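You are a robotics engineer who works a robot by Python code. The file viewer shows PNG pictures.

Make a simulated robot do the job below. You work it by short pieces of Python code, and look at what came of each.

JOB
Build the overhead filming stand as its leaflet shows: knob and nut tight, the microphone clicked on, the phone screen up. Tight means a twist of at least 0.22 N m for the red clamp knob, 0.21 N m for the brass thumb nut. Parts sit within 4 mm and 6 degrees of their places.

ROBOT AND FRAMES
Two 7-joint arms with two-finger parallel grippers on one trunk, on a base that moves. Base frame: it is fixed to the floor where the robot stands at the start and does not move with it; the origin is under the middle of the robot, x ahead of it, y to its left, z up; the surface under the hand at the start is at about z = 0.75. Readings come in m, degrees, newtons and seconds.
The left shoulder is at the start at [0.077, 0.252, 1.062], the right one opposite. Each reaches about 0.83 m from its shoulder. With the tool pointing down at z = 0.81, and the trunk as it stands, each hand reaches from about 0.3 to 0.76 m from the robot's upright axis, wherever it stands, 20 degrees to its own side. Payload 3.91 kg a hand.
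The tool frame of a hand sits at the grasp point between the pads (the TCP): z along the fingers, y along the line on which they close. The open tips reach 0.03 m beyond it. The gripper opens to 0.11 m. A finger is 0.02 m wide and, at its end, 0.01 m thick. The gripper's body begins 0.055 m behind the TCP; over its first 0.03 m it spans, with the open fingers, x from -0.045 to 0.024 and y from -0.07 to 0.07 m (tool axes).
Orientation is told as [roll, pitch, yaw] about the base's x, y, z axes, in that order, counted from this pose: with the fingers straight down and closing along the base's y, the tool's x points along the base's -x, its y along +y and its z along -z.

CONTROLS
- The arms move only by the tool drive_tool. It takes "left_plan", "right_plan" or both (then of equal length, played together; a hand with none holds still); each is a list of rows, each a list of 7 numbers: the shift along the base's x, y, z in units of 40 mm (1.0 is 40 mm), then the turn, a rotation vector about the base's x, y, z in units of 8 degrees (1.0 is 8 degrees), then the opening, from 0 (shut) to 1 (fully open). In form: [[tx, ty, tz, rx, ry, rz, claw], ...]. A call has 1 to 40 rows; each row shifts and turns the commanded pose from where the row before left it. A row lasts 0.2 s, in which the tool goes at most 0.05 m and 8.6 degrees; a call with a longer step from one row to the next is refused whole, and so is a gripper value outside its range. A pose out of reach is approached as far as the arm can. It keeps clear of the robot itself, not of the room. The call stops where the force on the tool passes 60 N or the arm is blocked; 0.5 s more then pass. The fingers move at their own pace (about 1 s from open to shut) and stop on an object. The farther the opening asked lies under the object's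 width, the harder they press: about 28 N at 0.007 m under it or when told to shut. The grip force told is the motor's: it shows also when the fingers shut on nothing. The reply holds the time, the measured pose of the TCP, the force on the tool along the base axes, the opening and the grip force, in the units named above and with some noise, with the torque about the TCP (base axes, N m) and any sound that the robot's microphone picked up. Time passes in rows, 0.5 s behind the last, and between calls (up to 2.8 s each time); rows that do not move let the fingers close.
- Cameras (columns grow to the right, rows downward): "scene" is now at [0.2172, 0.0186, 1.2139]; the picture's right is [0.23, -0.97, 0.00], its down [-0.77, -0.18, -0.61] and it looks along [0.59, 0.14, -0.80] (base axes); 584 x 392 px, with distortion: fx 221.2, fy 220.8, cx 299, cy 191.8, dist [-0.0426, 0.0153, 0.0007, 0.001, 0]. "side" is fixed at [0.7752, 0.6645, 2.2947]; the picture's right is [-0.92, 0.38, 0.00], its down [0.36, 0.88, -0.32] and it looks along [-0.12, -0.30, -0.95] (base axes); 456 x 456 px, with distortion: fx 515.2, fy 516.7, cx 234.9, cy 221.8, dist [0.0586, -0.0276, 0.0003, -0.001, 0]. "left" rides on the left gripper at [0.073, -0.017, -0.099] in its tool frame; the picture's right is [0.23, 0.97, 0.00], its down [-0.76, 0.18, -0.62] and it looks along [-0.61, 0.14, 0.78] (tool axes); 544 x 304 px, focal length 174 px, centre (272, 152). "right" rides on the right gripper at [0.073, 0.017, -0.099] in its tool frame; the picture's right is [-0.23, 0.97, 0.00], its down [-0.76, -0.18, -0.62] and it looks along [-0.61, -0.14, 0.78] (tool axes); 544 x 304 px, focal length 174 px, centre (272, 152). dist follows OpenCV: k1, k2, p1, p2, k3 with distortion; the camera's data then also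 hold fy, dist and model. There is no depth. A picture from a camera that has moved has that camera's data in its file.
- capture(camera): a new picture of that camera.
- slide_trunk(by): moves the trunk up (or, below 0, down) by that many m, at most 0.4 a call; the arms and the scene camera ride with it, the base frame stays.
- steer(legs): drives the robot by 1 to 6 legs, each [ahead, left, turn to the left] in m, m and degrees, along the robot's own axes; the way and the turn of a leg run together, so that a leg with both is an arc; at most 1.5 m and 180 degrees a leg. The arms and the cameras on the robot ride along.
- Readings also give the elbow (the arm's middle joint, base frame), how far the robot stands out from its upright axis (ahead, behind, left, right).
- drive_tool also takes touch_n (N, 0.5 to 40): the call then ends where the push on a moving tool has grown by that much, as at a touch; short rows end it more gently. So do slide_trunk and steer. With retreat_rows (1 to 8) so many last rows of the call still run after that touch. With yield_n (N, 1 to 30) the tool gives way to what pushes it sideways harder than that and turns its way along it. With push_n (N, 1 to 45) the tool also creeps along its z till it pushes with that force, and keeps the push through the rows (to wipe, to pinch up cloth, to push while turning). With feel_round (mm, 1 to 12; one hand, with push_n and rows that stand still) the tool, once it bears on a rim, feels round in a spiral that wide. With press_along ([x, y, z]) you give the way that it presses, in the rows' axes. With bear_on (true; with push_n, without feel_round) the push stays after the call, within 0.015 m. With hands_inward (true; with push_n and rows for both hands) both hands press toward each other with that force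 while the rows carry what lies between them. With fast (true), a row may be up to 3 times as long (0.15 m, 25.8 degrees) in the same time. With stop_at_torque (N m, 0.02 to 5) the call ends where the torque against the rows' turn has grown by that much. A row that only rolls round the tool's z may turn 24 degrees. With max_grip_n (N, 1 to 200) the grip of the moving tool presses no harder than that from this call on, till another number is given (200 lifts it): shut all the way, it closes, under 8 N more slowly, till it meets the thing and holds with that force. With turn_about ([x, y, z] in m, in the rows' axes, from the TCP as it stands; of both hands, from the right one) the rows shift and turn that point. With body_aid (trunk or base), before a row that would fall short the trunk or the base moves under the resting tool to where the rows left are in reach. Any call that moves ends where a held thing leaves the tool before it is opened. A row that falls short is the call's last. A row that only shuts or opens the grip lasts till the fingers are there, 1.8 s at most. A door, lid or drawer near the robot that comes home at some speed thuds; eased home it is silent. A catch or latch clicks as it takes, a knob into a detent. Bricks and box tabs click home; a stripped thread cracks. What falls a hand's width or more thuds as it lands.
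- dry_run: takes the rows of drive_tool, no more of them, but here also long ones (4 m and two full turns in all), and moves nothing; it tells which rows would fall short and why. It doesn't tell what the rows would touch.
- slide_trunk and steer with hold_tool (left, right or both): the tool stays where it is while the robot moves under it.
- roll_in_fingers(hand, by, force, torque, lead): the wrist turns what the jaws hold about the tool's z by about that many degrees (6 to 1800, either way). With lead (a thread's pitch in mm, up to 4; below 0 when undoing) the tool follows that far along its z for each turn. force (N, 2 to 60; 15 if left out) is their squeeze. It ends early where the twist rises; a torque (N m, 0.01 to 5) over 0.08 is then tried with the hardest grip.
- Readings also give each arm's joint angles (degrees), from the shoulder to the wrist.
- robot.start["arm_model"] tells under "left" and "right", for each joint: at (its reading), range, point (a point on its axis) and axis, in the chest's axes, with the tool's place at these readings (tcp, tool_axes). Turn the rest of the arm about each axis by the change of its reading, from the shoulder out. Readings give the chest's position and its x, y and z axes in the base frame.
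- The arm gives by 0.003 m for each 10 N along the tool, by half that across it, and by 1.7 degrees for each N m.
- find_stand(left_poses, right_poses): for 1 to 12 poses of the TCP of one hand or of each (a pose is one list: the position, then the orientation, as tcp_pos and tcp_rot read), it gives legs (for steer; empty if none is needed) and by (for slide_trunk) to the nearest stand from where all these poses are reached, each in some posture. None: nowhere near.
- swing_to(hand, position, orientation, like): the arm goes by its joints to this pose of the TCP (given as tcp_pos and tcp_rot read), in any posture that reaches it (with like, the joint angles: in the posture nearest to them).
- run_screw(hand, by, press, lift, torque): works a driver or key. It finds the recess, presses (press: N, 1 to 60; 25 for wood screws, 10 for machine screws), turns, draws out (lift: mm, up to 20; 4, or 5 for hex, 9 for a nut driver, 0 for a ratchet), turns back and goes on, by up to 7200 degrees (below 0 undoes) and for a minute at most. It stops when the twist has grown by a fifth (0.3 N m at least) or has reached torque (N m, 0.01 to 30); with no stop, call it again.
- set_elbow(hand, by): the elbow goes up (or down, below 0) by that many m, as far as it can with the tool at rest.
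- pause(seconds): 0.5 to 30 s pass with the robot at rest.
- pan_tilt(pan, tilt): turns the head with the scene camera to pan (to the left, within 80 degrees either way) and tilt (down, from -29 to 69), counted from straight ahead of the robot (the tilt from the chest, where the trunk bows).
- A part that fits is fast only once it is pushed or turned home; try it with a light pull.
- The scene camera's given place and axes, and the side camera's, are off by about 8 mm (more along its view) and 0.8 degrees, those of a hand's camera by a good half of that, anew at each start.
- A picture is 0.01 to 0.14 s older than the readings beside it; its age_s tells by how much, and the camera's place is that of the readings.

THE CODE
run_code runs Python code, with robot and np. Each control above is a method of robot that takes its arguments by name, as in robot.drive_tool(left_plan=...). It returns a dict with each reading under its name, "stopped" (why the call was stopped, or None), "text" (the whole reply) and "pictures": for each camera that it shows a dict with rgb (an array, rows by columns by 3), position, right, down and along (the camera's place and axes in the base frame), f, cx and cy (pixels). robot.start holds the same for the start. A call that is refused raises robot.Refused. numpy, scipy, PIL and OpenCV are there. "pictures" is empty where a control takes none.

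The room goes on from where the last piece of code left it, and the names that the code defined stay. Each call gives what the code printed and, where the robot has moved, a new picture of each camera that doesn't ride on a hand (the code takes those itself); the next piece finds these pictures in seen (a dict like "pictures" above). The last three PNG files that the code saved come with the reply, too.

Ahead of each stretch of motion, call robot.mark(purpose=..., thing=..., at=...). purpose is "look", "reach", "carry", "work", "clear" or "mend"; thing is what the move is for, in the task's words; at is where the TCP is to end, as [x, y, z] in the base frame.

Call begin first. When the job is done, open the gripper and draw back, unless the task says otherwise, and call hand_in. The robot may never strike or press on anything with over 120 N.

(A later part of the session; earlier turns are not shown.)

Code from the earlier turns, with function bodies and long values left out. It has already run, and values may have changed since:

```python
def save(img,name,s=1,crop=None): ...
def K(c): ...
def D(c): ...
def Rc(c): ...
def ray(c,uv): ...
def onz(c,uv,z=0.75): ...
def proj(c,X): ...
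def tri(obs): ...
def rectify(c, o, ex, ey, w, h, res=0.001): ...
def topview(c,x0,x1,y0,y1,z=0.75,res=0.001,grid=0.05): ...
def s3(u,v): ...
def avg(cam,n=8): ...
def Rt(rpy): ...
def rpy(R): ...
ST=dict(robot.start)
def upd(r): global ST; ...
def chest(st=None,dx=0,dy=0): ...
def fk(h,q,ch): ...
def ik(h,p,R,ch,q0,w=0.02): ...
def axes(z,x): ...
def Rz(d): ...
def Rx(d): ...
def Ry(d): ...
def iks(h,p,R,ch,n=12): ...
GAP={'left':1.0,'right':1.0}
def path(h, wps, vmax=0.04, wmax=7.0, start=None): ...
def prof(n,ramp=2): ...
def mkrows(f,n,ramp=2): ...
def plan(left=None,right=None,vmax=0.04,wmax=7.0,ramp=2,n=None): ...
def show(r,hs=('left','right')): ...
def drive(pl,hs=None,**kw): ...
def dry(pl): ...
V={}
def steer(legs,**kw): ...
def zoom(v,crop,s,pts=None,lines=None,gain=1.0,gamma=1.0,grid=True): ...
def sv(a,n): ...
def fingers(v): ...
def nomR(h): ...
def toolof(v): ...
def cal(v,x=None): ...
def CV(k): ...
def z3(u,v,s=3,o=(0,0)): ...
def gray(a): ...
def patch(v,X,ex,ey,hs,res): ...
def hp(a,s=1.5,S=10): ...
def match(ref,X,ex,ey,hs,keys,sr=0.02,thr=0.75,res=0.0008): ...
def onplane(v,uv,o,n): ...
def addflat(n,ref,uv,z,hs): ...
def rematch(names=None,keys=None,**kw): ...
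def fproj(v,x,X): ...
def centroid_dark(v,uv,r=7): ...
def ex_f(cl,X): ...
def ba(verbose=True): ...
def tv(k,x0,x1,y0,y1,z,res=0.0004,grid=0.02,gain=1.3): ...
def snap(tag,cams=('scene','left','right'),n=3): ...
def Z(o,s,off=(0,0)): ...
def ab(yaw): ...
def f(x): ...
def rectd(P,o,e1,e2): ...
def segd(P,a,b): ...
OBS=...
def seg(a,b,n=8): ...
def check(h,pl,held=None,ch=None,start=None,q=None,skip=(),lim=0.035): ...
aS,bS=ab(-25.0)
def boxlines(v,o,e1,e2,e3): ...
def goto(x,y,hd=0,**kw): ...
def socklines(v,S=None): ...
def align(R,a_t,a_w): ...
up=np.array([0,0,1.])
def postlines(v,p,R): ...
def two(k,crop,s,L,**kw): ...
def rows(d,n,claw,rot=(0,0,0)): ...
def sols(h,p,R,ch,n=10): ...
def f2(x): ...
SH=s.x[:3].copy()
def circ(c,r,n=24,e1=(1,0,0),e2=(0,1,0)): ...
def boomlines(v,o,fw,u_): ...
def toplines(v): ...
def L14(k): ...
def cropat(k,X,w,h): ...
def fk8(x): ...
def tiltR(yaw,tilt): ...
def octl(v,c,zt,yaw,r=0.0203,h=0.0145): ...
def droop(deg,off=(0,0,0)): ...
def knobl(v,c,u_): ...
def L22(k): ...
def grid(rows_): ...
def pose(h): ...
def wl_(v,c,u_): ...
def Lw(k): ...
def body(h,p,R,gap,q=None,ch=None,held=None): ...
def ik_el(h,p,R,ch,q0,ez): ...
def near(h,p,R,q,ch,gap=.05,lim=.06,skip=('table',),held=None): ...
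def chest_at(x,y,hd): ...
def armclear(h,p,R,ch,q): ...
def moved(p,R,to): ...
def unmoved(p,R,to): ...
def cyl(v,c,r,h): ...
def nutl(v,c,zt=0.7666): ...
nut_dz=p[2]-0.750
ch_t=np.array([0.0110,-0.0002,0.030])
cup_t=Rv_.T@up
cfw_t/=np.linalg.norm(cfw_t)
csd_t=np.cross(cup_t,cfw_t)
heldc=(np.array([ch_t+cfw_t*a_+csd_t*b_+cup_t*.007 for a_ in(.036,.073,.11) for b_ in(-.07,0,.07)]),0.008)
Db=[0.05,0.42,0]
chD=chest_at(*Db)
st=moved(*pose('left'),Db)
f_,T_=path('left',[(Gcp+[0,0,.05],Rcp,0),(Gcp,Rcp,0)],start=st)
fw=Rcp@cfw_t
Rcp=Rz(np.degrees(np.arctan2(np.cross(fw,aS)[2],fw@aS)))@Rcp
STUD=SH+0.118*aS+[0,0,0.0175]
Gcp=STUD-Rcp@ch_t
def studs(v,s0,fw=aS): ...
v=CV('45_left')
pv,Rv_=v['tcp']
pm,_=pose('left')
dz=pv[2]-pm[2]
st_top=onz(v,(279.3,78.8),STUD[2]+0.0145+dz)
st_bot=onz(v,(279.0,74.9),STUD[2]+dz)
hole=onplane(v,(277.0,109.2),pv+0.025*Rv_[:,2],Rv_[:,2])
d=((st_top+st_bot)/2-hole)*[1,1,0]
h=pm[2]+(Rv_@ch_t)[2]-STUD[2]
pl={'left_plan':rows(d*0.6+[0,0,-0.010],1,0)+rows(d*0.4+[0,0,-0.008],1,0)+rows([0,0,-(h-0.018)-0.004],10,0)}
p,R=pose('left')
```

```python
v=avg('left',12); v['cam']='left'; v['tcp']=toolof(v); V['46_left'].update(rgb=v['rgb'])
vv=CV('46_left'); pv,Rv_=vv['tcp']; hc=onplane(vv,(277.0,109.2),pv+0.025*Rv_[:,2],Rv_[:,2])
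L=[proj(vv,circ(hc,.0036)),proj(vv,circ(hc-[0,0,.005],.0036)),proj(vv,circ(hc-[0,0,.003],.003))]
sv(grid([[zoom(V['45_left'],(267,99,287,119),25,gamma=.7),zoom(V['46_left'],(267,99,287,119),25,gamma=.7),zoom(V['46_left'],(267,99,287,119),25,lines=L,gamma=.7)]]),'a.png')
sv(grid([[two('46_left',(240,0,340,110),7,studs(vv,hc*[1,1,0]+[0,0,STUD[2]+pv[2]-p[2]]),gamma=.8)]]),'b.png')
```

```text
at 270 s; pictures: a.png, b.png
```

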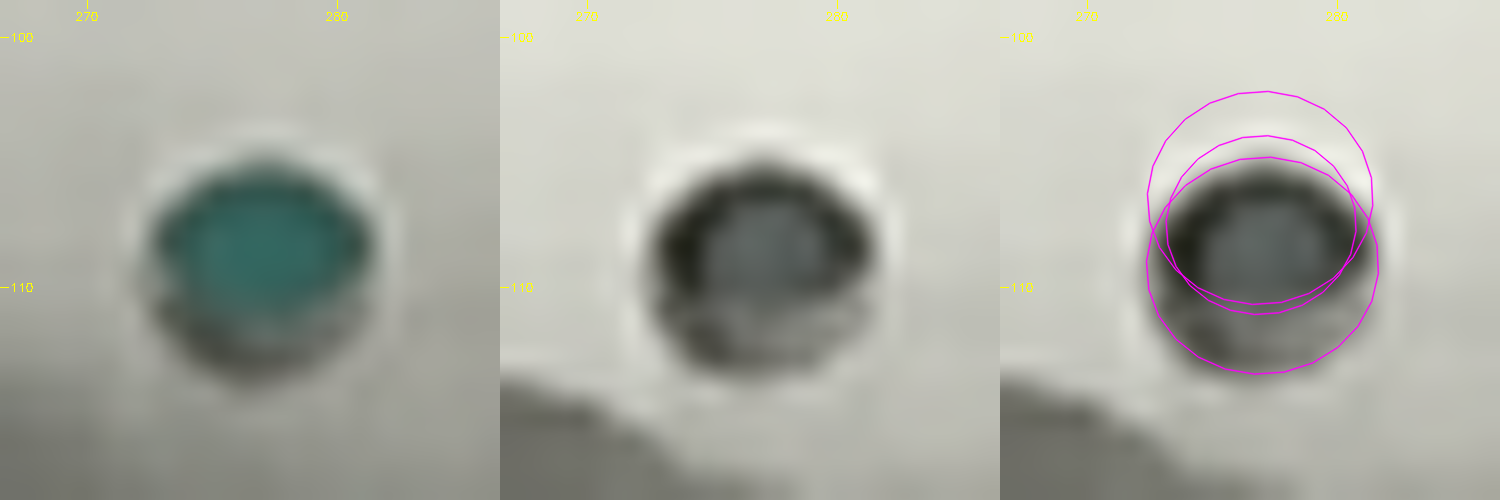

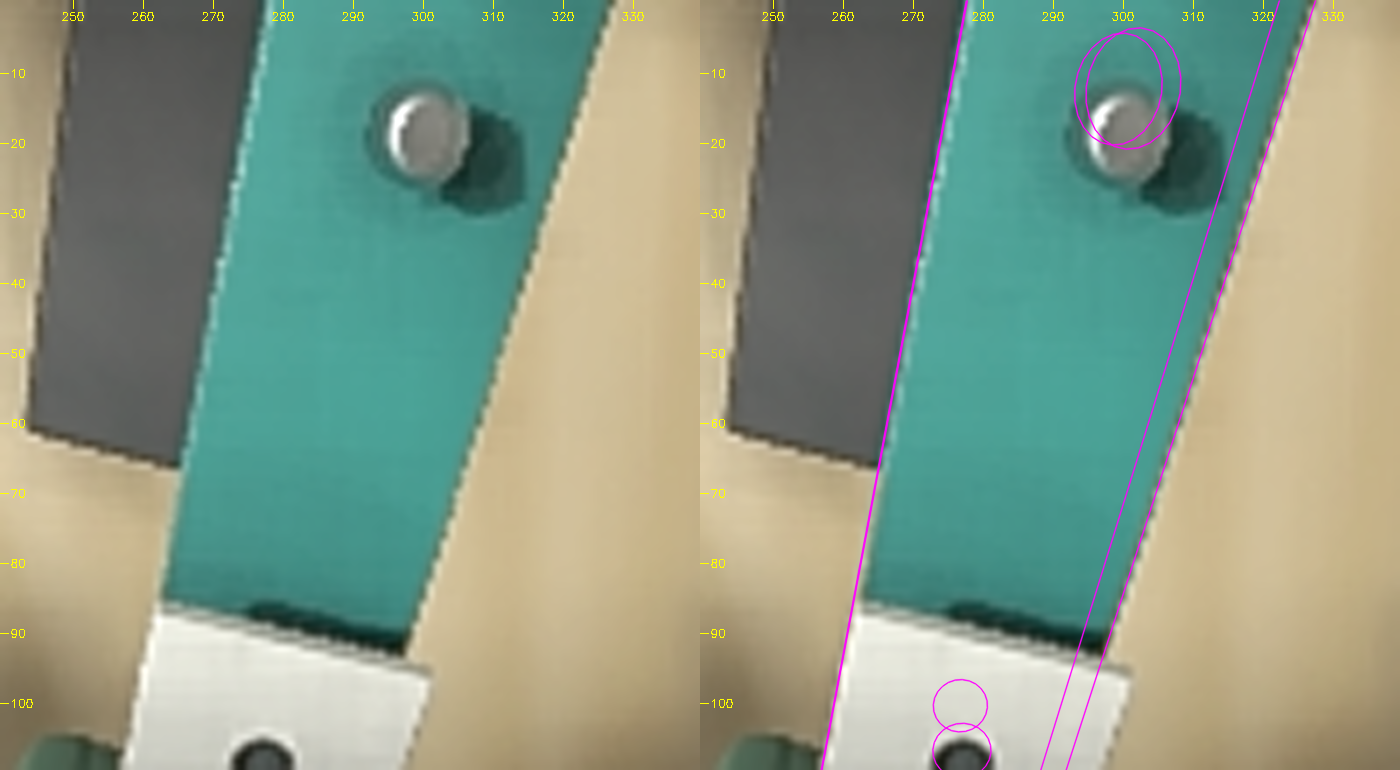

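```python
pl={'left_plan':rows(0.0026*aS-0.0002*bS+[0,0,-0.0002],3,0)+rows([0,0,0],1,0)}
r=drive(pl)
snap('47',('left',),8); p,R=pose('left'); print(p+R@ch_t)
vv=CV('47_left'); pv,Rv_=vv['tcp']; hc=onplane(vv,(277.0,109.2),pv+0.025*Rv_[:,2],Rv_[:,2])
sv(grid([[zoom(V['46_left'],(267,99,287,119),25,gamma=.7),zoom(V['47_left'],(267,99,287,119),25,gamma=.7),zoom(V['47_left'],(270,0,330,60),8,lines=studs(vv,hc*[1,1,0]+[0,0,STUD[2]-0.001+pv[2]-p[2]]),gamma=.7)]]),'a.png')
```

```text
t 270.5 stopped: None base [0.0577, 0.4123, -0.1] trunk [-0.319, 0.195]
  left [0.5026, 0.4831, 1.0593] [-0.1, 0.1, -115.1] F [0.7, 0.7, 0.5] T [0.04, -0.04, -0.02] gap 0.0289 27.3 q [147.2, 24.1, -86.3, 100.9, 115.0, -98.9, -35.7] el [0.4206, 0.7744, 1.19]
  + left joints allow a turn about the tool's z of : [140.0, -220.0]
  + stops so far : 1
[0.5068 0.4928 1.0295]
at 271 s; pictures: scene, side, a.png
```

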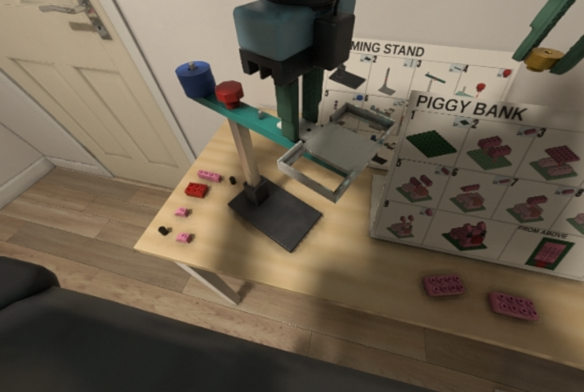

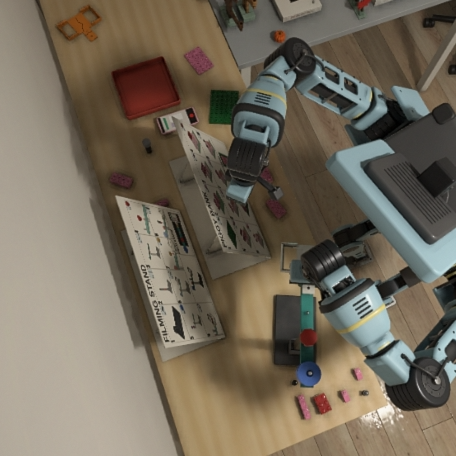

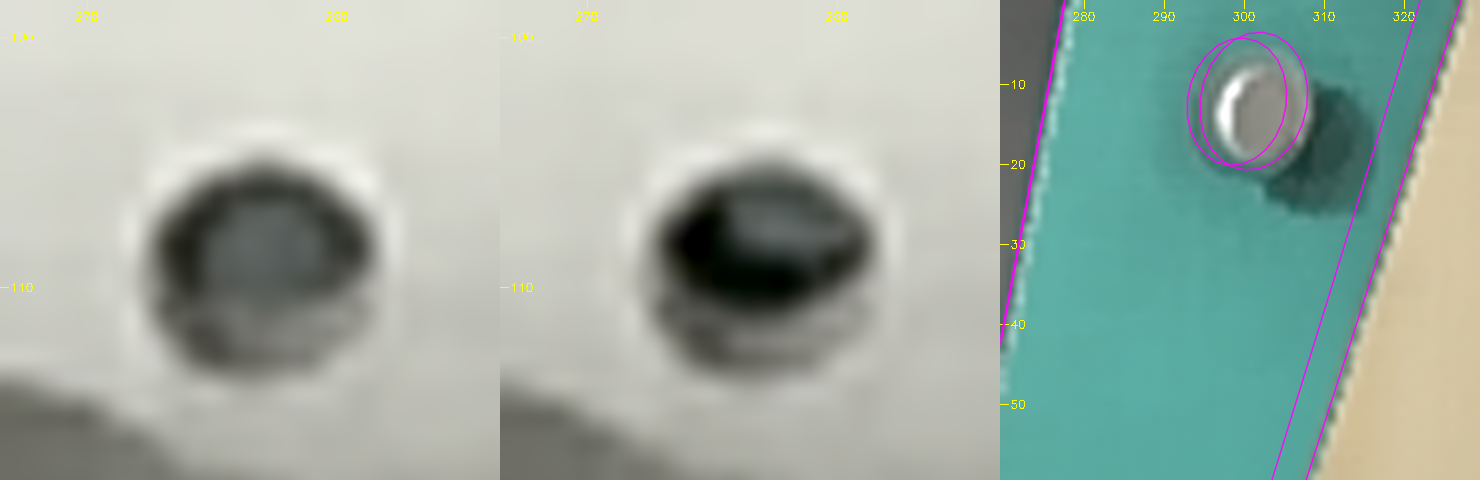

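```python
st=onplane(vv,(278.6,105.4),pv+0.030*Rv_[:,2],Rv_[:,2]); d=(st-hc)*[1,1,0]; print(d,d@aS,d@bS)
d=(d@bS)*bS+0.5*(d@aS)*aS
pl={'left_plan':rows(d,2,0)+rows([0,0,-0.016],10,0)}
r=drive(pl,touch_n=4)
snap('48',('left','scene'),6); p,R=pose('left'); print(p+R@ch_t)
sv(grid([[zoom(V['48_left'],(240,80,320,160),9),zoom(V['48_scene'],(260,100,360,180),9,gamma=.7)]]),'a.png')
```

```text
[ 0.0015  0.0006 -0.    ] -0.0011900375755690847 0.0010863200955390981
t 273.6 stopped: stopped in row 12 (left hand): the force on the tool changed by as much as was asked; the commanded pose now lies on the row's line, as far along as the tool got base [0.0577, 0.4124, -0.1] trunk [-0.319, 0.195]
  left [0.5023, 0.4824, 1.0462] [0.0, -0.4, -115.2] F [0.9, -0.4, 1.3] T [-0.04, 0.04, -0.03] gap 0.0289 27.9 q [145.7, 24.6, -86.7, 102.3, 113.7, -97.6, -35.3] el [0.4248, 0.7761, 1.1833]
  + left joints allow a turn about the tool's z of : [140.0, -220.0]
  + stops so far : 1
  + stopped in row 12 (left hand) : the force on the tool changed by as much as was asked; the commanded pose now lies on the row's line, as far along as the tool got
[0.507  0.4925 1.016 ]
at 274 s; pictures: scene, side, a.png
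```

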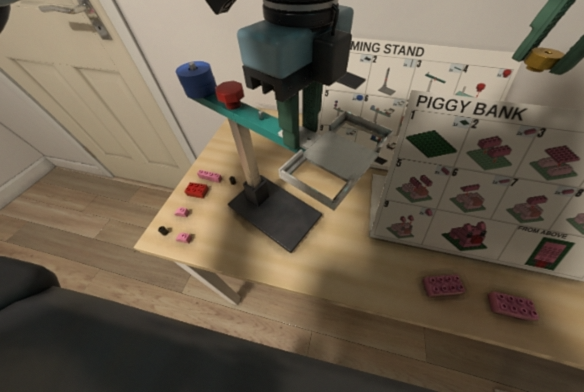

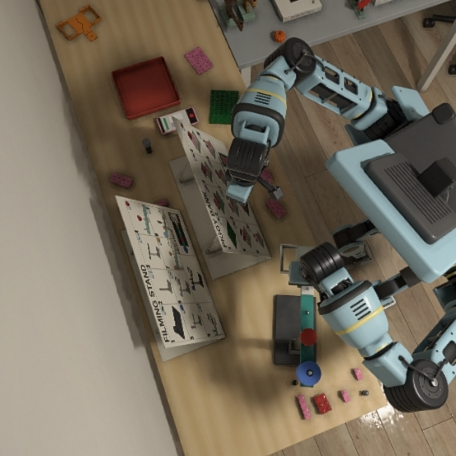

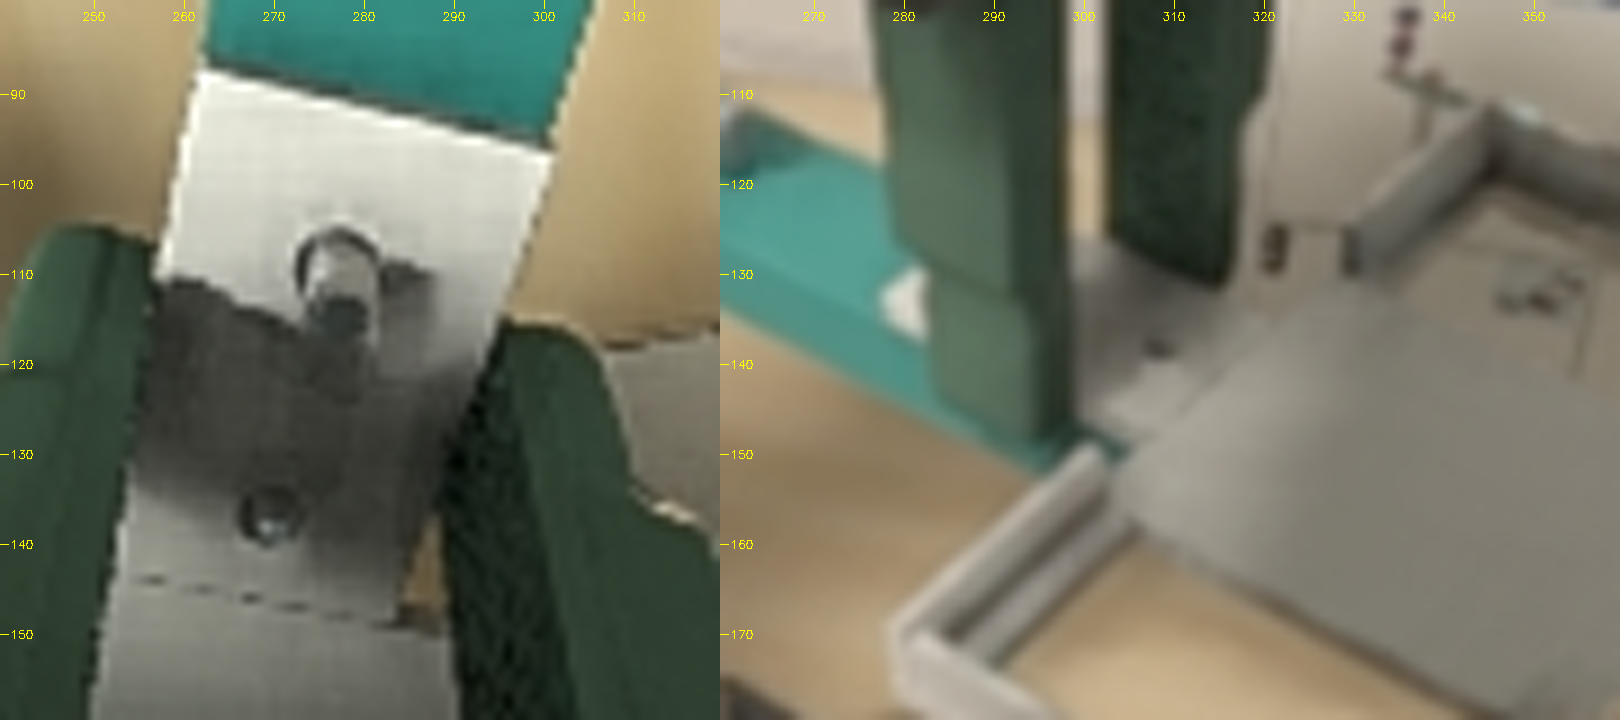

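```python
STUD=p+R@ch_t; STUD[2]=1.016
CRAD=STUD+0.073*aS
OBS['cradle']=lambda P:rectd(P,CRAD-0.0375*aS-0.072*bS+[0,0,.008],0.075*aS,0.144*bS)-0.008
pL,RLm=p,R; pR,RR=pose('right'); bx,by,_=ST['robot x, y, heading']
Rn=Rt([0,0,0]); Hn=STUD+[0.008,0,0.0145+0.03+nut_dz]; print(Hn)
GAP['left']=0.45
wl=[(pL+[0,0,0.06],RLm,0.45),([0.47,0.62,1.16],RLm,0.45),([bx+0.38,by+0.40,1.19],Rt([0,0,-100]),0.45)]
wr=[(pR+[-0.01,0.03,0],Rz(10)@RR,0),(Hn+[0.005,-0.06,0.02],Rz(40)@RR,0),(Hn,Rn,0)]
pl=plan(left=wl,right=wr,vmax=0.032)
pl['left_plan']=rows([0,0,0.0003],1,0.0)+rows([0,0,0],1,0.45)+pl['left_plan']+rows([0,0,0],3,0.45); pl['right_plan']=rows([0,0,0],5,0)+pl['right_plan']
txt=robot.dry_run(**pl)['text']; print(txt); check('left',pl,skip=('table',)); check('right',pl,skip=('table',))
PL=pL+np.cumsum(np.array(pl['left_plan'])[:,:3],0)*.04; PR=pR+np.cumsum(np.array(pl['right_plan'])[:,:3],0)*.04; print('hands apart',np.linalg.norm(PL-PR,axis=1).min())
if txt.startswith('every'):
    robot.mark(purpose='carry',thing='brass thumb nut',at=(STUD+[0,0,0.044]).tolist())
    r=drive(pl)
    snap('49',('right','scene','side'),6)
    pv,Rv_=V['49_right']['tcp']; print(pv)
    def L49(k): v=CV(k); return cyl(v,STUD+[0,0,.005],.003,.0095)+cyl(v,STUD+0.026*aS,.0032,.005)+nutl(v,pv,pv[2]-0.017)
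    sv(grid([[two('49_right',(225,65,325,160),8,L49('49_right'),gamma=.8)],[two('49_scene',(245,85,345,165),8,L49('49_scene'),gamma=.8)]]),'a.png')
```

```text
[0.515  0.4925 1.0941]
left hand would fall short: row 13, 14, 15, 16, 17 (row 13: joint 1, 6 at its end (1 is at the shoulder); short by 0.019 m and 1.0 degrees; another posture of the arm reaches the last pose; with body_aid the robot looks for a place from which the rows are in reach)
left ikerr 71.5 q end [ 168.   68.  -94.  105.  118. -113.  -56.] elbow [0.24 0.96 1.16] near {('fing', 'boom'): (-0.004, 0), ('fing', 'cradle'): (0.009, 1)}
right ikerr 0.0 q end [ 156.   -2.  -93.   72.  -57.   96. -105.] elbow [0.41 0.21 1.24] near {}
hands apart 0.25754196991498224
at 274 s; pictures: scene, side
```

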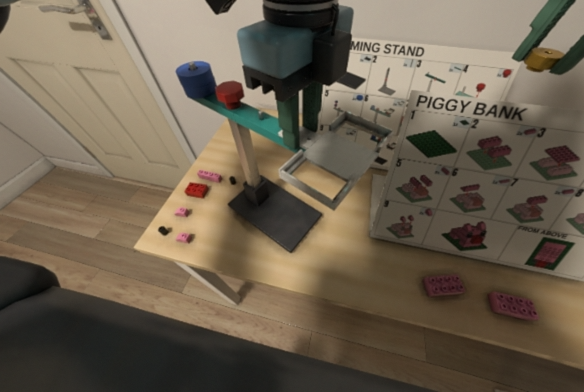

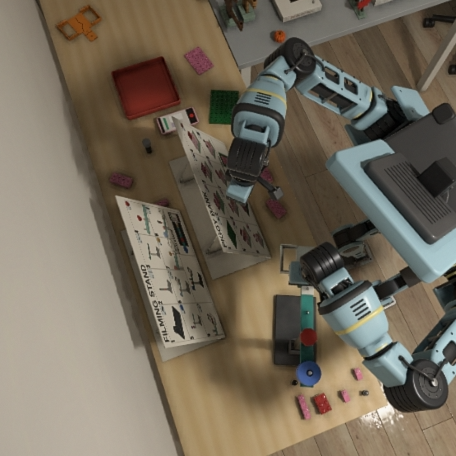

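```python
RLr=Ry(-40)@Rt([0,0,-105])
wl=[(pL+[0,0,0.06],RLm,0.45),([0.49,0.60,1.15],Ry(-15)@RLm,0.45),([bx+0.46,by+0.37,1.19],RLr,0.45)]
pl=plan(left=wl,right=wr,vmax=0.032)
pl['left_plan']=rows([0,0,0.0003],1,0.0)+rows([0,0,0],1,0.45)+pl['left_plan']+rows([0,0,0],3,0.45); pl['right_plan']=rows([0,0,0],5,0)+pl['right_plan']
txt=robot.dry_run(**pl)['text']; print(txt); check('left',pl,skip=('table',)); check('right',pl,skip=('table',))
PL=pL+np.cumsum(np.array(pl['left_plan'])[:,:3],0)*.04; PR=pR+np.cumsum(np.array(pl['right_plan'])[:,:3],0)*.04; print('hands apart',np.linalg.norm(PL-PR,axis=1).min())
def L49(k): v=CV(k); return cyl(v,STUD+[0,0,.005],.003,.0095)+cyl(v,STUD+0.026*aS,.0032,.005)+nutl(v,pv,pv[2]-0.017)
if txt.startswith('every'):
    robot.mark(purpose='carry',thing='brass thumb nut',at=(STUD+[0,0,0.044]).tolist())
    r=drive(pl)
    snap('49',('right','scene','side'),6)
    pv,Rv_=V['49_right']['tcp']; print(pv)
    sv(grid([[two('49_right',(225,65,325,160),8,L49('49_right'),gamma=.8)],[two('49_scene',(245,75,345,165),8,L49('49_scene'),gamma=.8)]]),'a.png')
```

```text
every row is in reach
left ikerr 0.0 q end [158.  70. -76. 114.  92. -99. -62.] elbow [0.24 0.97 1.14] near {('fing', 'boom'): (-0.004, 0), ('fing', 'cradle'): (0.009, 1)}
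right ikerr 0.0 q end [ 156.   -2.  -93.   72.  -57.   96. -105.] elbow [0.41 0.21 1.24] near {}
hands apart 0.25755610685700225
t 278.0 stopped: None base [0.0577, 0.4124, -0.1] trunk [-0.319, 0.195]
  left [0.5165, 0.7842, 1.1883] [39.1, 9.7, -101.4] F [0.5, -0.3, -0.8] T [-0.02, -0.04, -0.01] gap 0.0491 0.1 q [155.3, 70.3, -73.5, 113.9, 91.6, -100.0, -61.6] el [0.2441, 0.9703, 1.1398]
  right [0.5113, 0.4921, 1.0939] [0.3, -0.1, 0.1] F [-0.4, -0.1, -0.1] T [0.02, -0.01, 0.02] gap 0.0269 27.9 q [155.2, -2.1, -92.6, 72.7, -57.7, 95.9, -104.3] el [0.4108, 0.2033, 1.2353]
  + left joints allow a turn about the tool's z of : [110.0, -230.0]
  + right joints allow a turn about the tool's z of : [60.0, -70.0]
  + stops so far : 1
[0.5141 0.4924 1.0942]
at 278 s; pictures: scene, side, a.png
```

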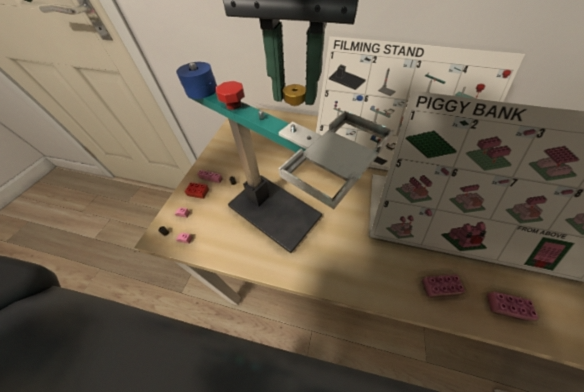

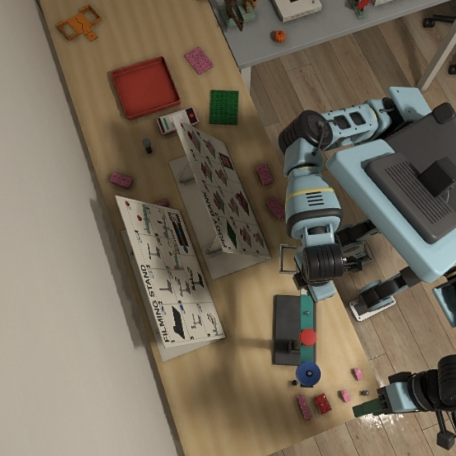

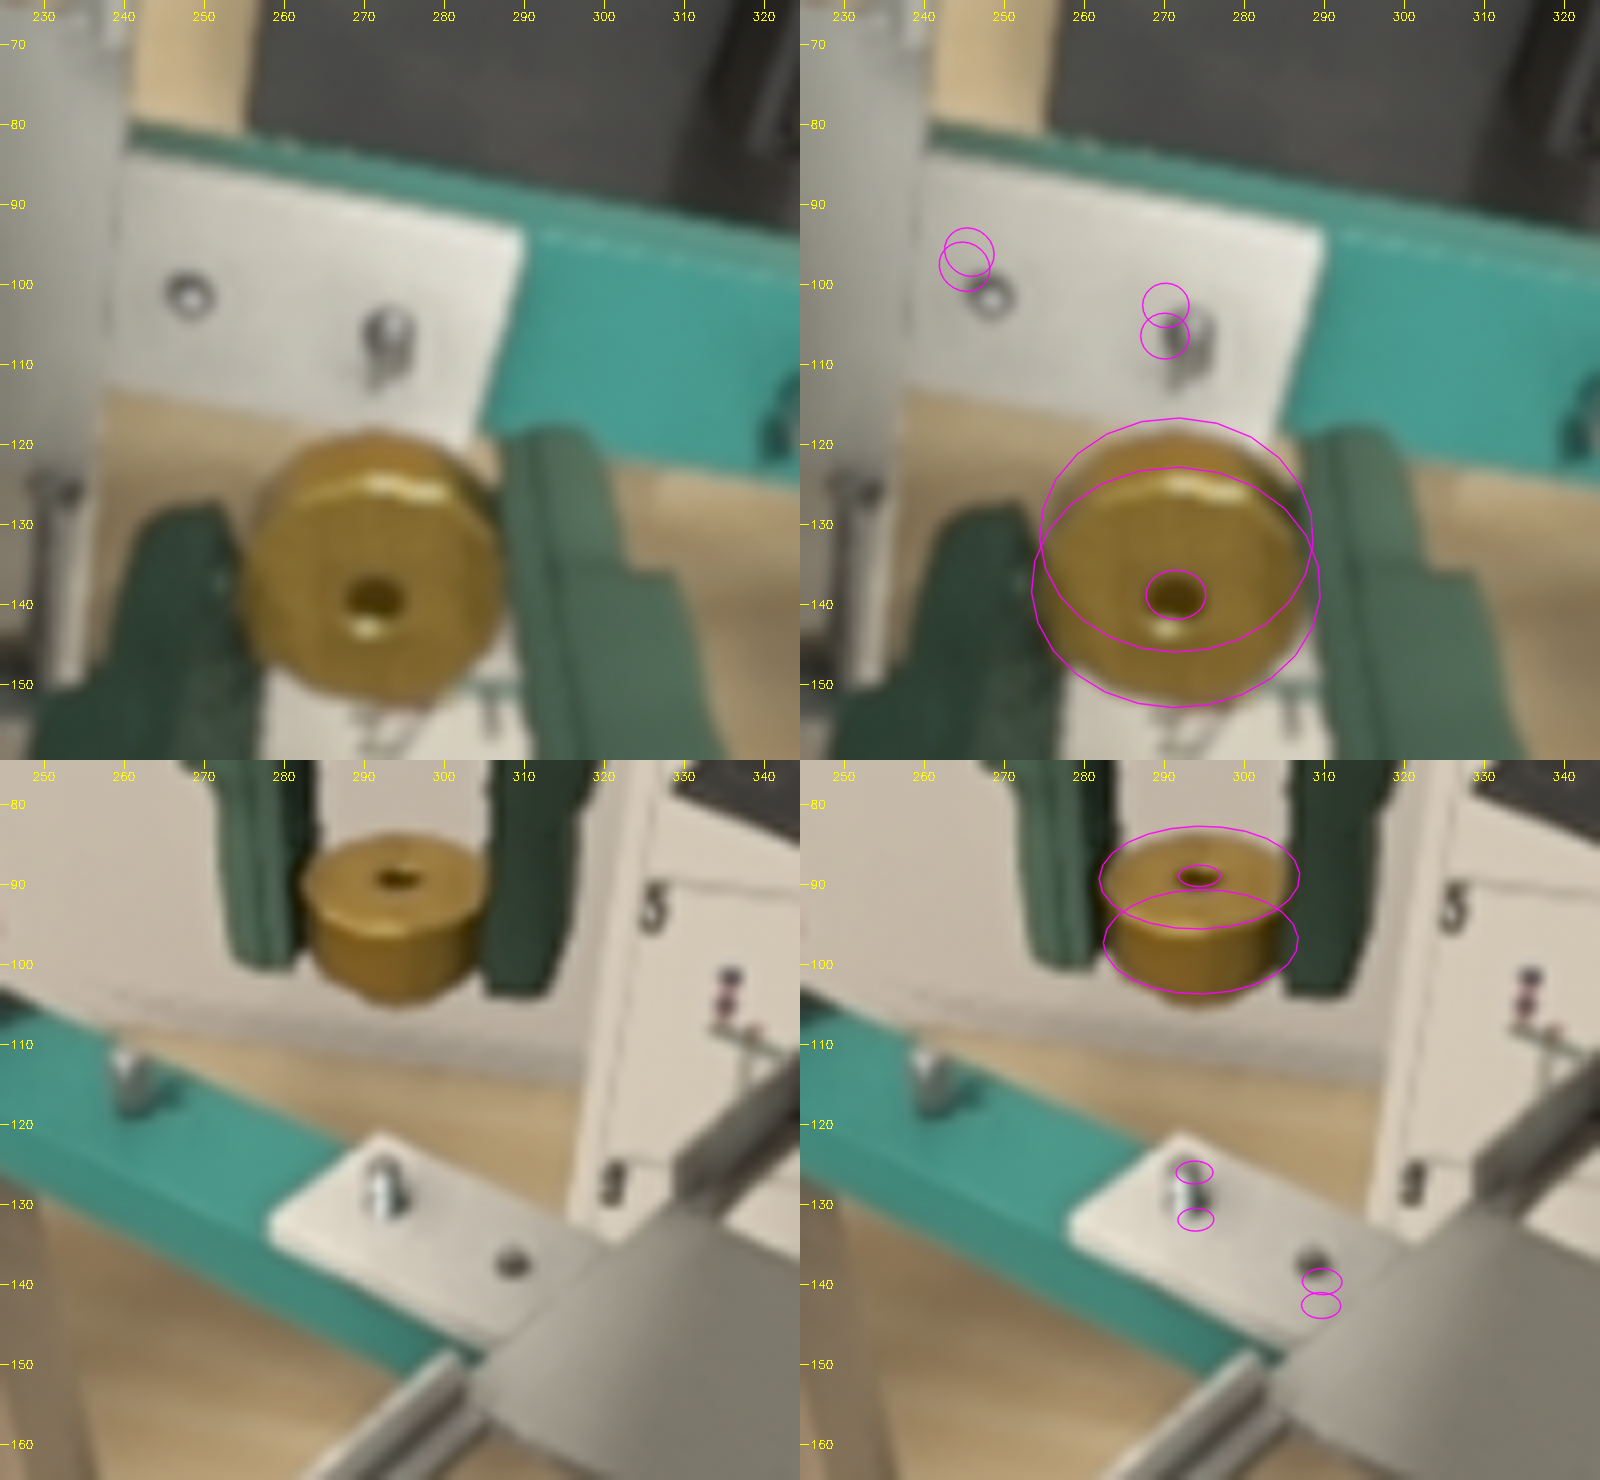

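```python
for n,a_,b_ in(('pin',(248.2,101.5),(308.7,137.3)),('studbase',(273.0,105.7),(293.0,130.0)),('studtop',(273.2,109.3),(292.7,125.0)),('corner',(290.2,93.8),(278.0,132.2))):
    print(n,tri([(CV('49_right'),a_),(CV('49_scene'),b_)]))
print('nut',tri([(CV('49_right'),(271.3,139.4)),(CV('49_scene'),(294.3,89.4))]),pv)
pl={'right_plan':rows([-0.005,0.003,-0.04],3,0)+rows([0,0,0],10,0,(0,0,-200))}; dry(pl)
```

```text
pin (array([0.5002, 0.471 , 1.0213]), [array([ 0.1, -0.1]), array([ 0.1, -0.1])])
studbase (array([0.5107, 0.4946, 1.0211]), [array([ 0.1, -0.1]), array([ 0.1, -0. ])])
studtop (array([0.5111, 0.4948, 1.0289]), [array([ 0.2, -0.2]), array([ 0.2, -0.1])])
corner (array([0.5032, 0.5139, 1.0199]), [array([-0.2,  0.2]), array([-0.2,  0.1])])
nut (array([0.5146, 0.4923, 1.0766]), [array([ 0.3, -0.4]), array([ 0.3, -0.2])]) [0.5141 0.4924 1.0942]
{'right_plan': 13} every row is in reach
at 278 s; pictures: scene, side
```

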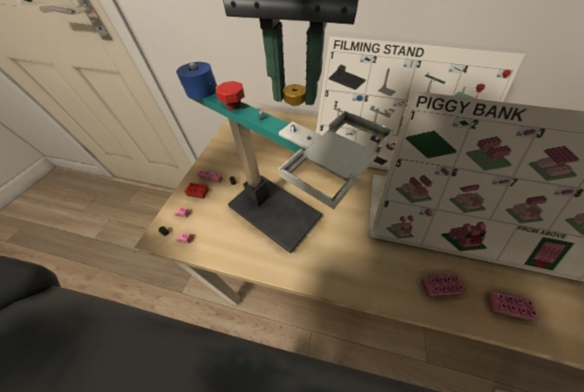

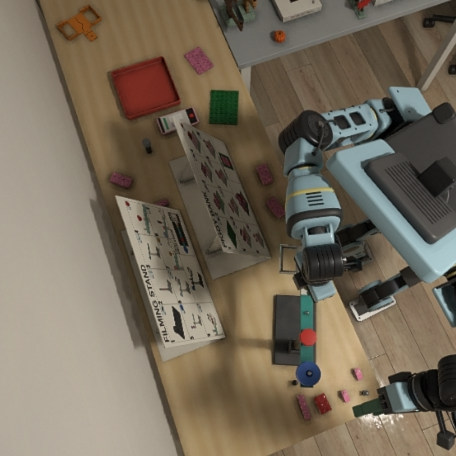

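```python
pl={'right_plan':rows([-0.0037,0.0024,-0.020],2,0)+rows([0,0,-0.021],10,0)}
r=drive(pl,touch_n=3)
snap('50',('right','scene'),6); p,R=pose('right'); print(p,p[2]-nut_dz)
sv(grid([[zoom(V['50_right'],(225,85,325,165),8,gamma=.8),zoom(V['50_scene'],(245,85,345,165),8,gamma=.8)]]),'a.png')
```

```text
t 281.1 stopped: stopped in row 11 (right hand): the force on the tool changed by as much as was asked; the commanded pose now lies on the row's line, as far along as the tool got base [0.0577, 0.4124, -0.1] trunk [-0.32, 0.194]
  right [0.5108, 0.4951, 1.059] [0.2, -0.1, 0.1] F [-0.2, 0.3, 0.7] T [-0.03, -0.03, 0.02] gap 0.0269 28.4 q [152.4, -1.4, -93.9, 77.4, -59.9, 92.1, -101.7] el [0.4236, 0.198, 1.221]
  + right joints allow a turn about the tool's z of : [100.0, -70.0]
  + stops so far : 1
  + stopped in row 11 (right hand) : the force on the tool changed by as much as was asked; the commanded pose now lies on the row's line, as far along as the tool got
[0.5111 0.4946 1.059 ] 1.025380687847699
at 281 s; pictures: scene, side, a.png
```

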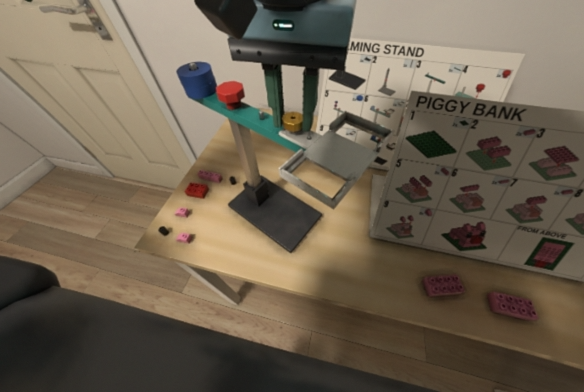

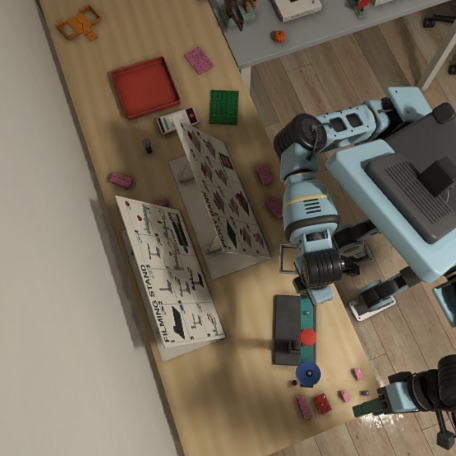

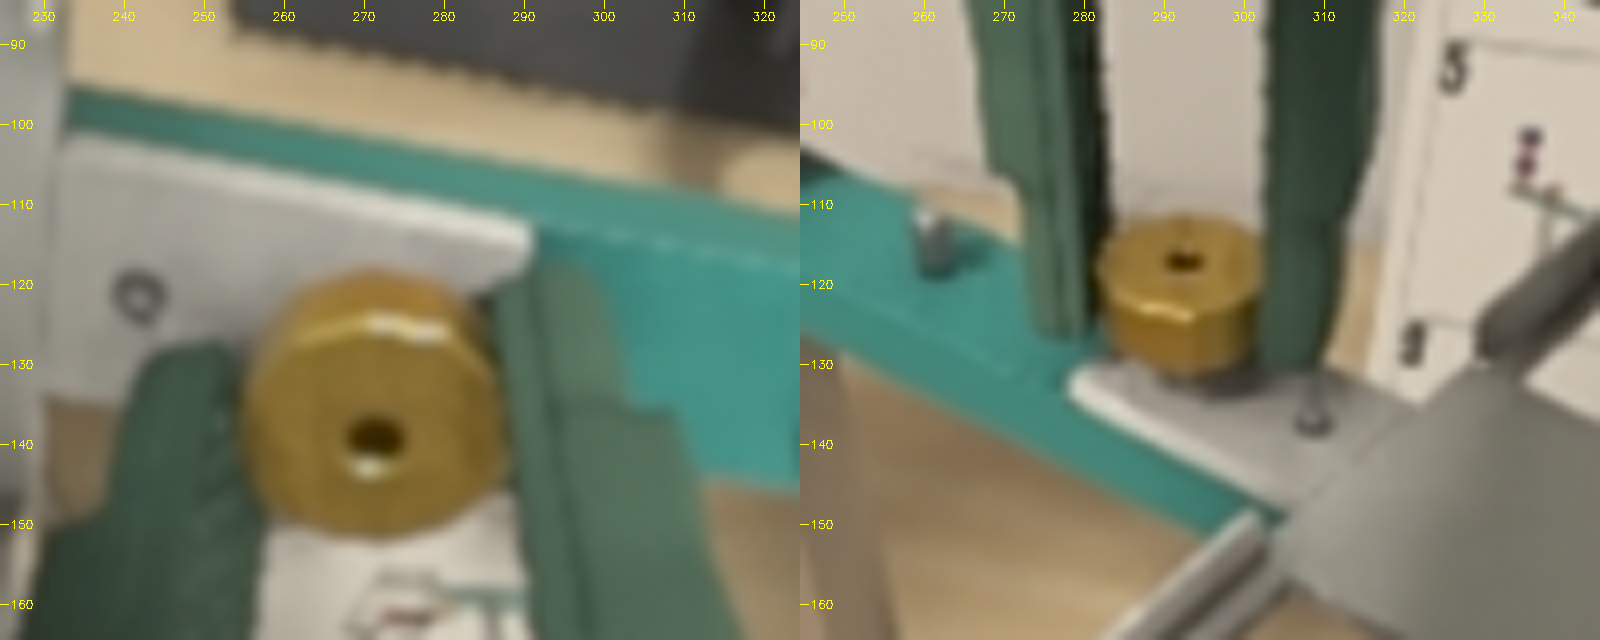

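```python
robot.mark(purpose='work',thing='brass thumb nut',at=[0.511,0.4947,1.0545])
r=drive({'right_plan':rows([0,0,-0.0007],1,0)+rows([0,0,-0.0003],5,0,(0,0,-90))},stop_at_torque=0.2)
r=upd(robot.roll_in_fingers(hand='right',by=1800,force=20,torque=0.29,lead=1.0)); show(r,['right'])
snap('51',('right','scene'),6); p,R=pose('right'); print(p)
sv(grid([[zoom(V['51_right'],(225,85,325,165),8,gamma=.8),zoom(V['51_scene'],(245,85,345,165),8,gamma=.8)]]),'a.png')
```

```text
t 282.7 stopped: None base [0.0577, 0.4123, -0.1] trunk [-0.32, 0.194]
  right [0.5114, 0.4933, 1.0591] [-0.2, -0.1, -89.8] F [-2.5, -1.8, 3.2] T [-0.11, 0.21, 0.05] gap 0.0269 27.8 q [155.4, -1.8, -97.7, 76.9, -56.1, 89.9, -13.7] el [0.4166, 0.2013, 1.2359]
  + right joints allow a turn about the tool's z of : [80.0, -160.0]
  + stops so far : 1
t 348.2 stopped: None base [0.0577, 0.4123, -0.1] trunk [-0.319, 0.195]
  right [0.5085, 0.4938, 1.0563] [0.5, -0.8, -140.4] F [-0.1, -0.5, 0.2] T [-0.01, 0.0, 0.01] gap 0.0419 0.1 q [139.6, -3.1, -77.3, 76.5, -75.4, 106.0, 43.9] el [0.448, 0.2112, 1.1598]
  + left_mean force : [0.15, -0.32, 0.11]
  + right_mean force : [-0.17, 0.2, -0.18]
  + stops so far : 1
  + fingers rolled : 1130.0
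  + strokes : 7
[0.5094 0.4944 1.0564]
at 348 s; pictures: scene, side, a.png
```

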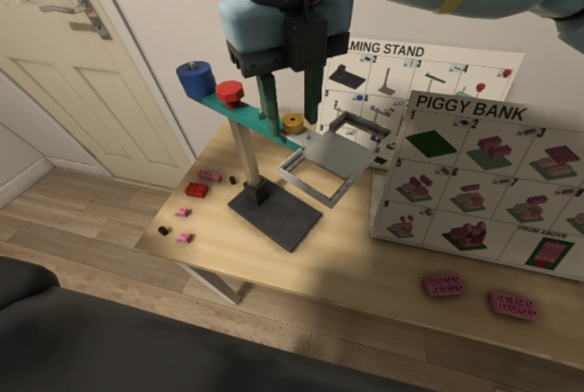

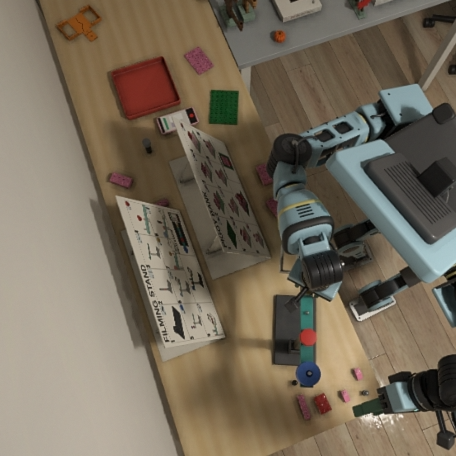

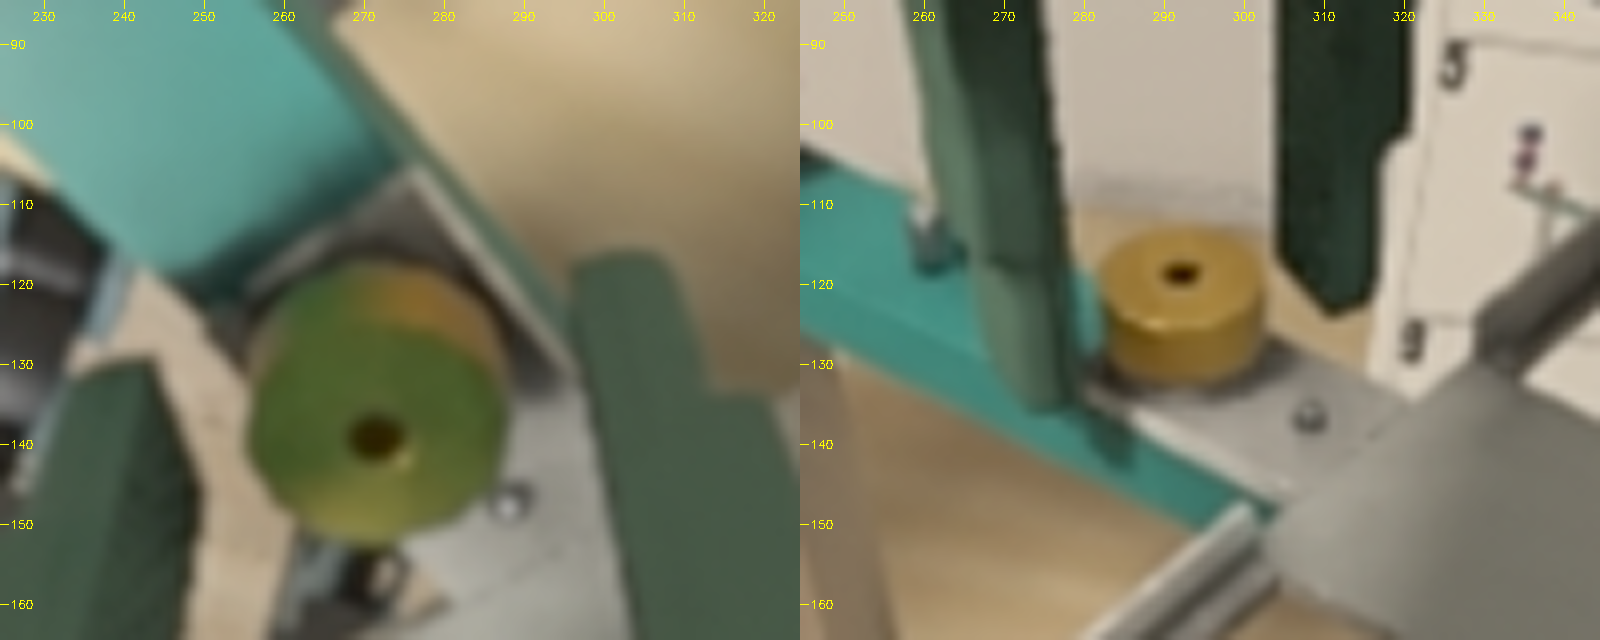

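```python
r=upd(robot.roll_in_fingers(hand='right',by=900,force=20,torque=0.29,lead=1.0)); show(r,['right'])
snap('52',('right','scene'),6); p,R=pose('right'); print(p)
sv(grid([[zoom(V['52_right'],(225,85,325,165),8,gamma=.8),zoom(V['52_scene'],(245,85,345,165),8,gamma=.8)]]),'a.png')
```

```text
t 371.4 stopped: the twist at the wrist rose to the torque asked for base [0.0577, 0.4123, -0.1] trunk [-0.319, 0.195]
  right [0.5094, 0.4959, 1.0563] [0.6, -0.4, -178.0] F [-0.2, -0.4, -0.8] T [0.01, 0.0, 0.0] gap 0.0417 0.0 q [140.4, -2.8, -78.4, 76.8, -74.3, 104.7, 81.4] el [0.4494, 0.2096, 1.1664]
  + left_mean force : [-0.05, 0.32, -0.11]
  + right_mean force : [0.15, 0.03, -0.13]
  + stops so far : 1
  + fingers rolled : 254.0
  + strokes : 4
[0.5098 0.4958 1.0563]
at 371 s; pictures: scene, side, a.png
```

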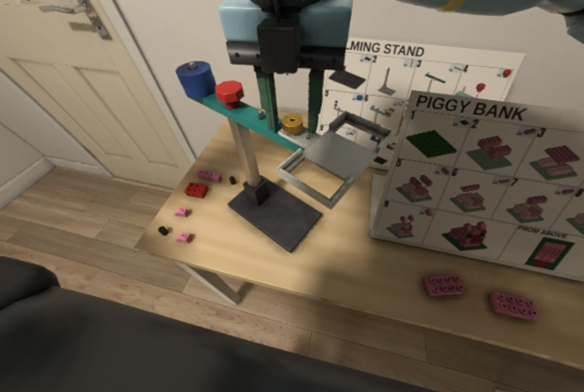

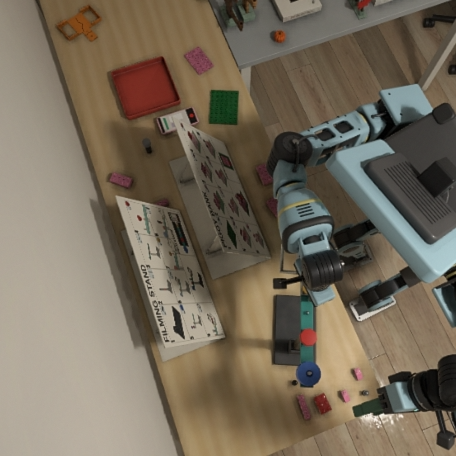

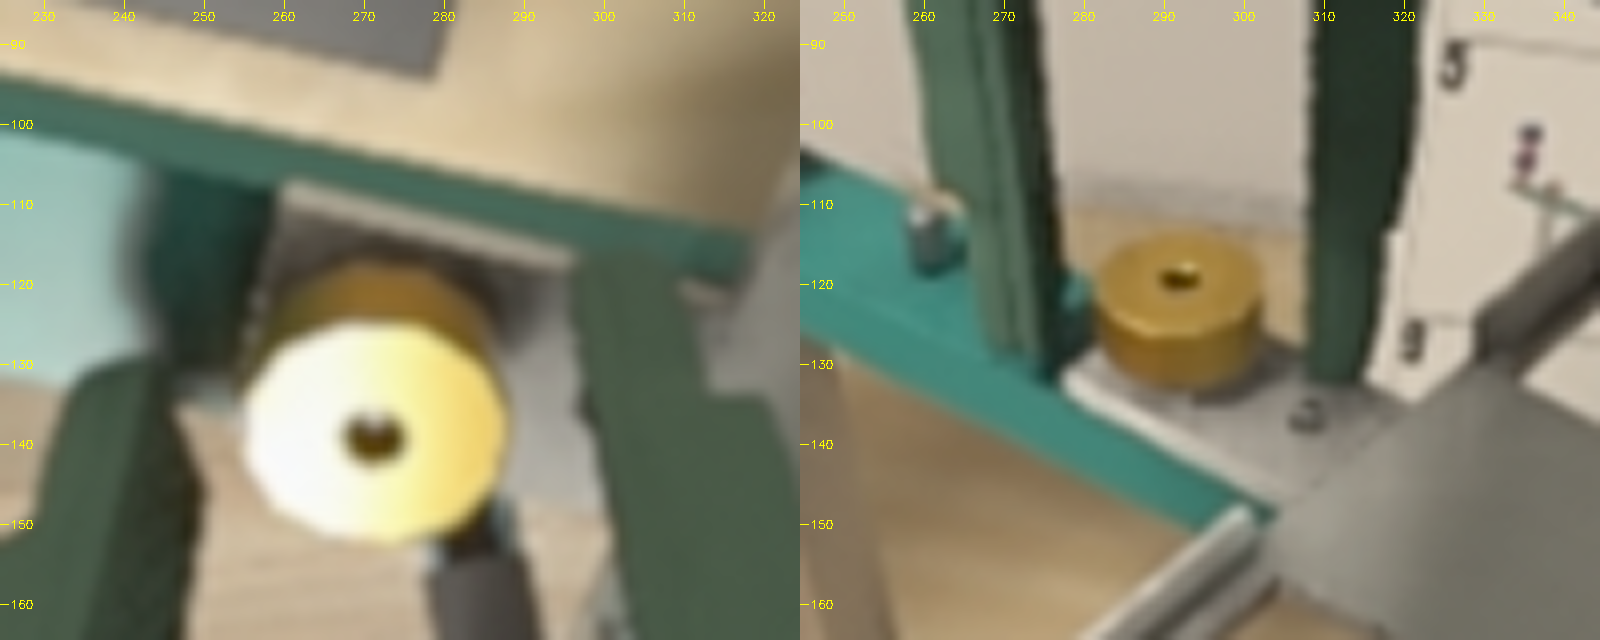

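```python
M0=np.array([0.7465,-0.153,0.79])
def micl(v,c,prof=((0,.008),(.045,.008),(.05,.013),(.07,.013))): return [proj(v,circ([c[0],c[1],0.75+h],r)) for h,r in prof]
ims=[zoom(V[k],cropat(k,M0,w,w),600//w,lines=micl(CV(k),M0),gamma=.55) for k,w in(('4_right',100),('3_right',75),('1_right',50),('1_scene',30),('18_right',100),('10_side',30))]
sv(grid([ims[:3],ims[3:]]),'a.png')
Ph=np.array([0.62,-0.217,0.765])
sv(grid([[tv(k,0.545,0.70,-0.27,-0.17,0.7705,0.00025) for k in('1_right','2_right','3_right','20_right')],[zoom(V['3_right'],(85,130,215,215),6,gamma=.7),zoom(V['10_scene'],(405,225,475,310),6,gamma=.7)]]),'b.png')
```

```text
at 371 s; pictures: a.png, b.png
```

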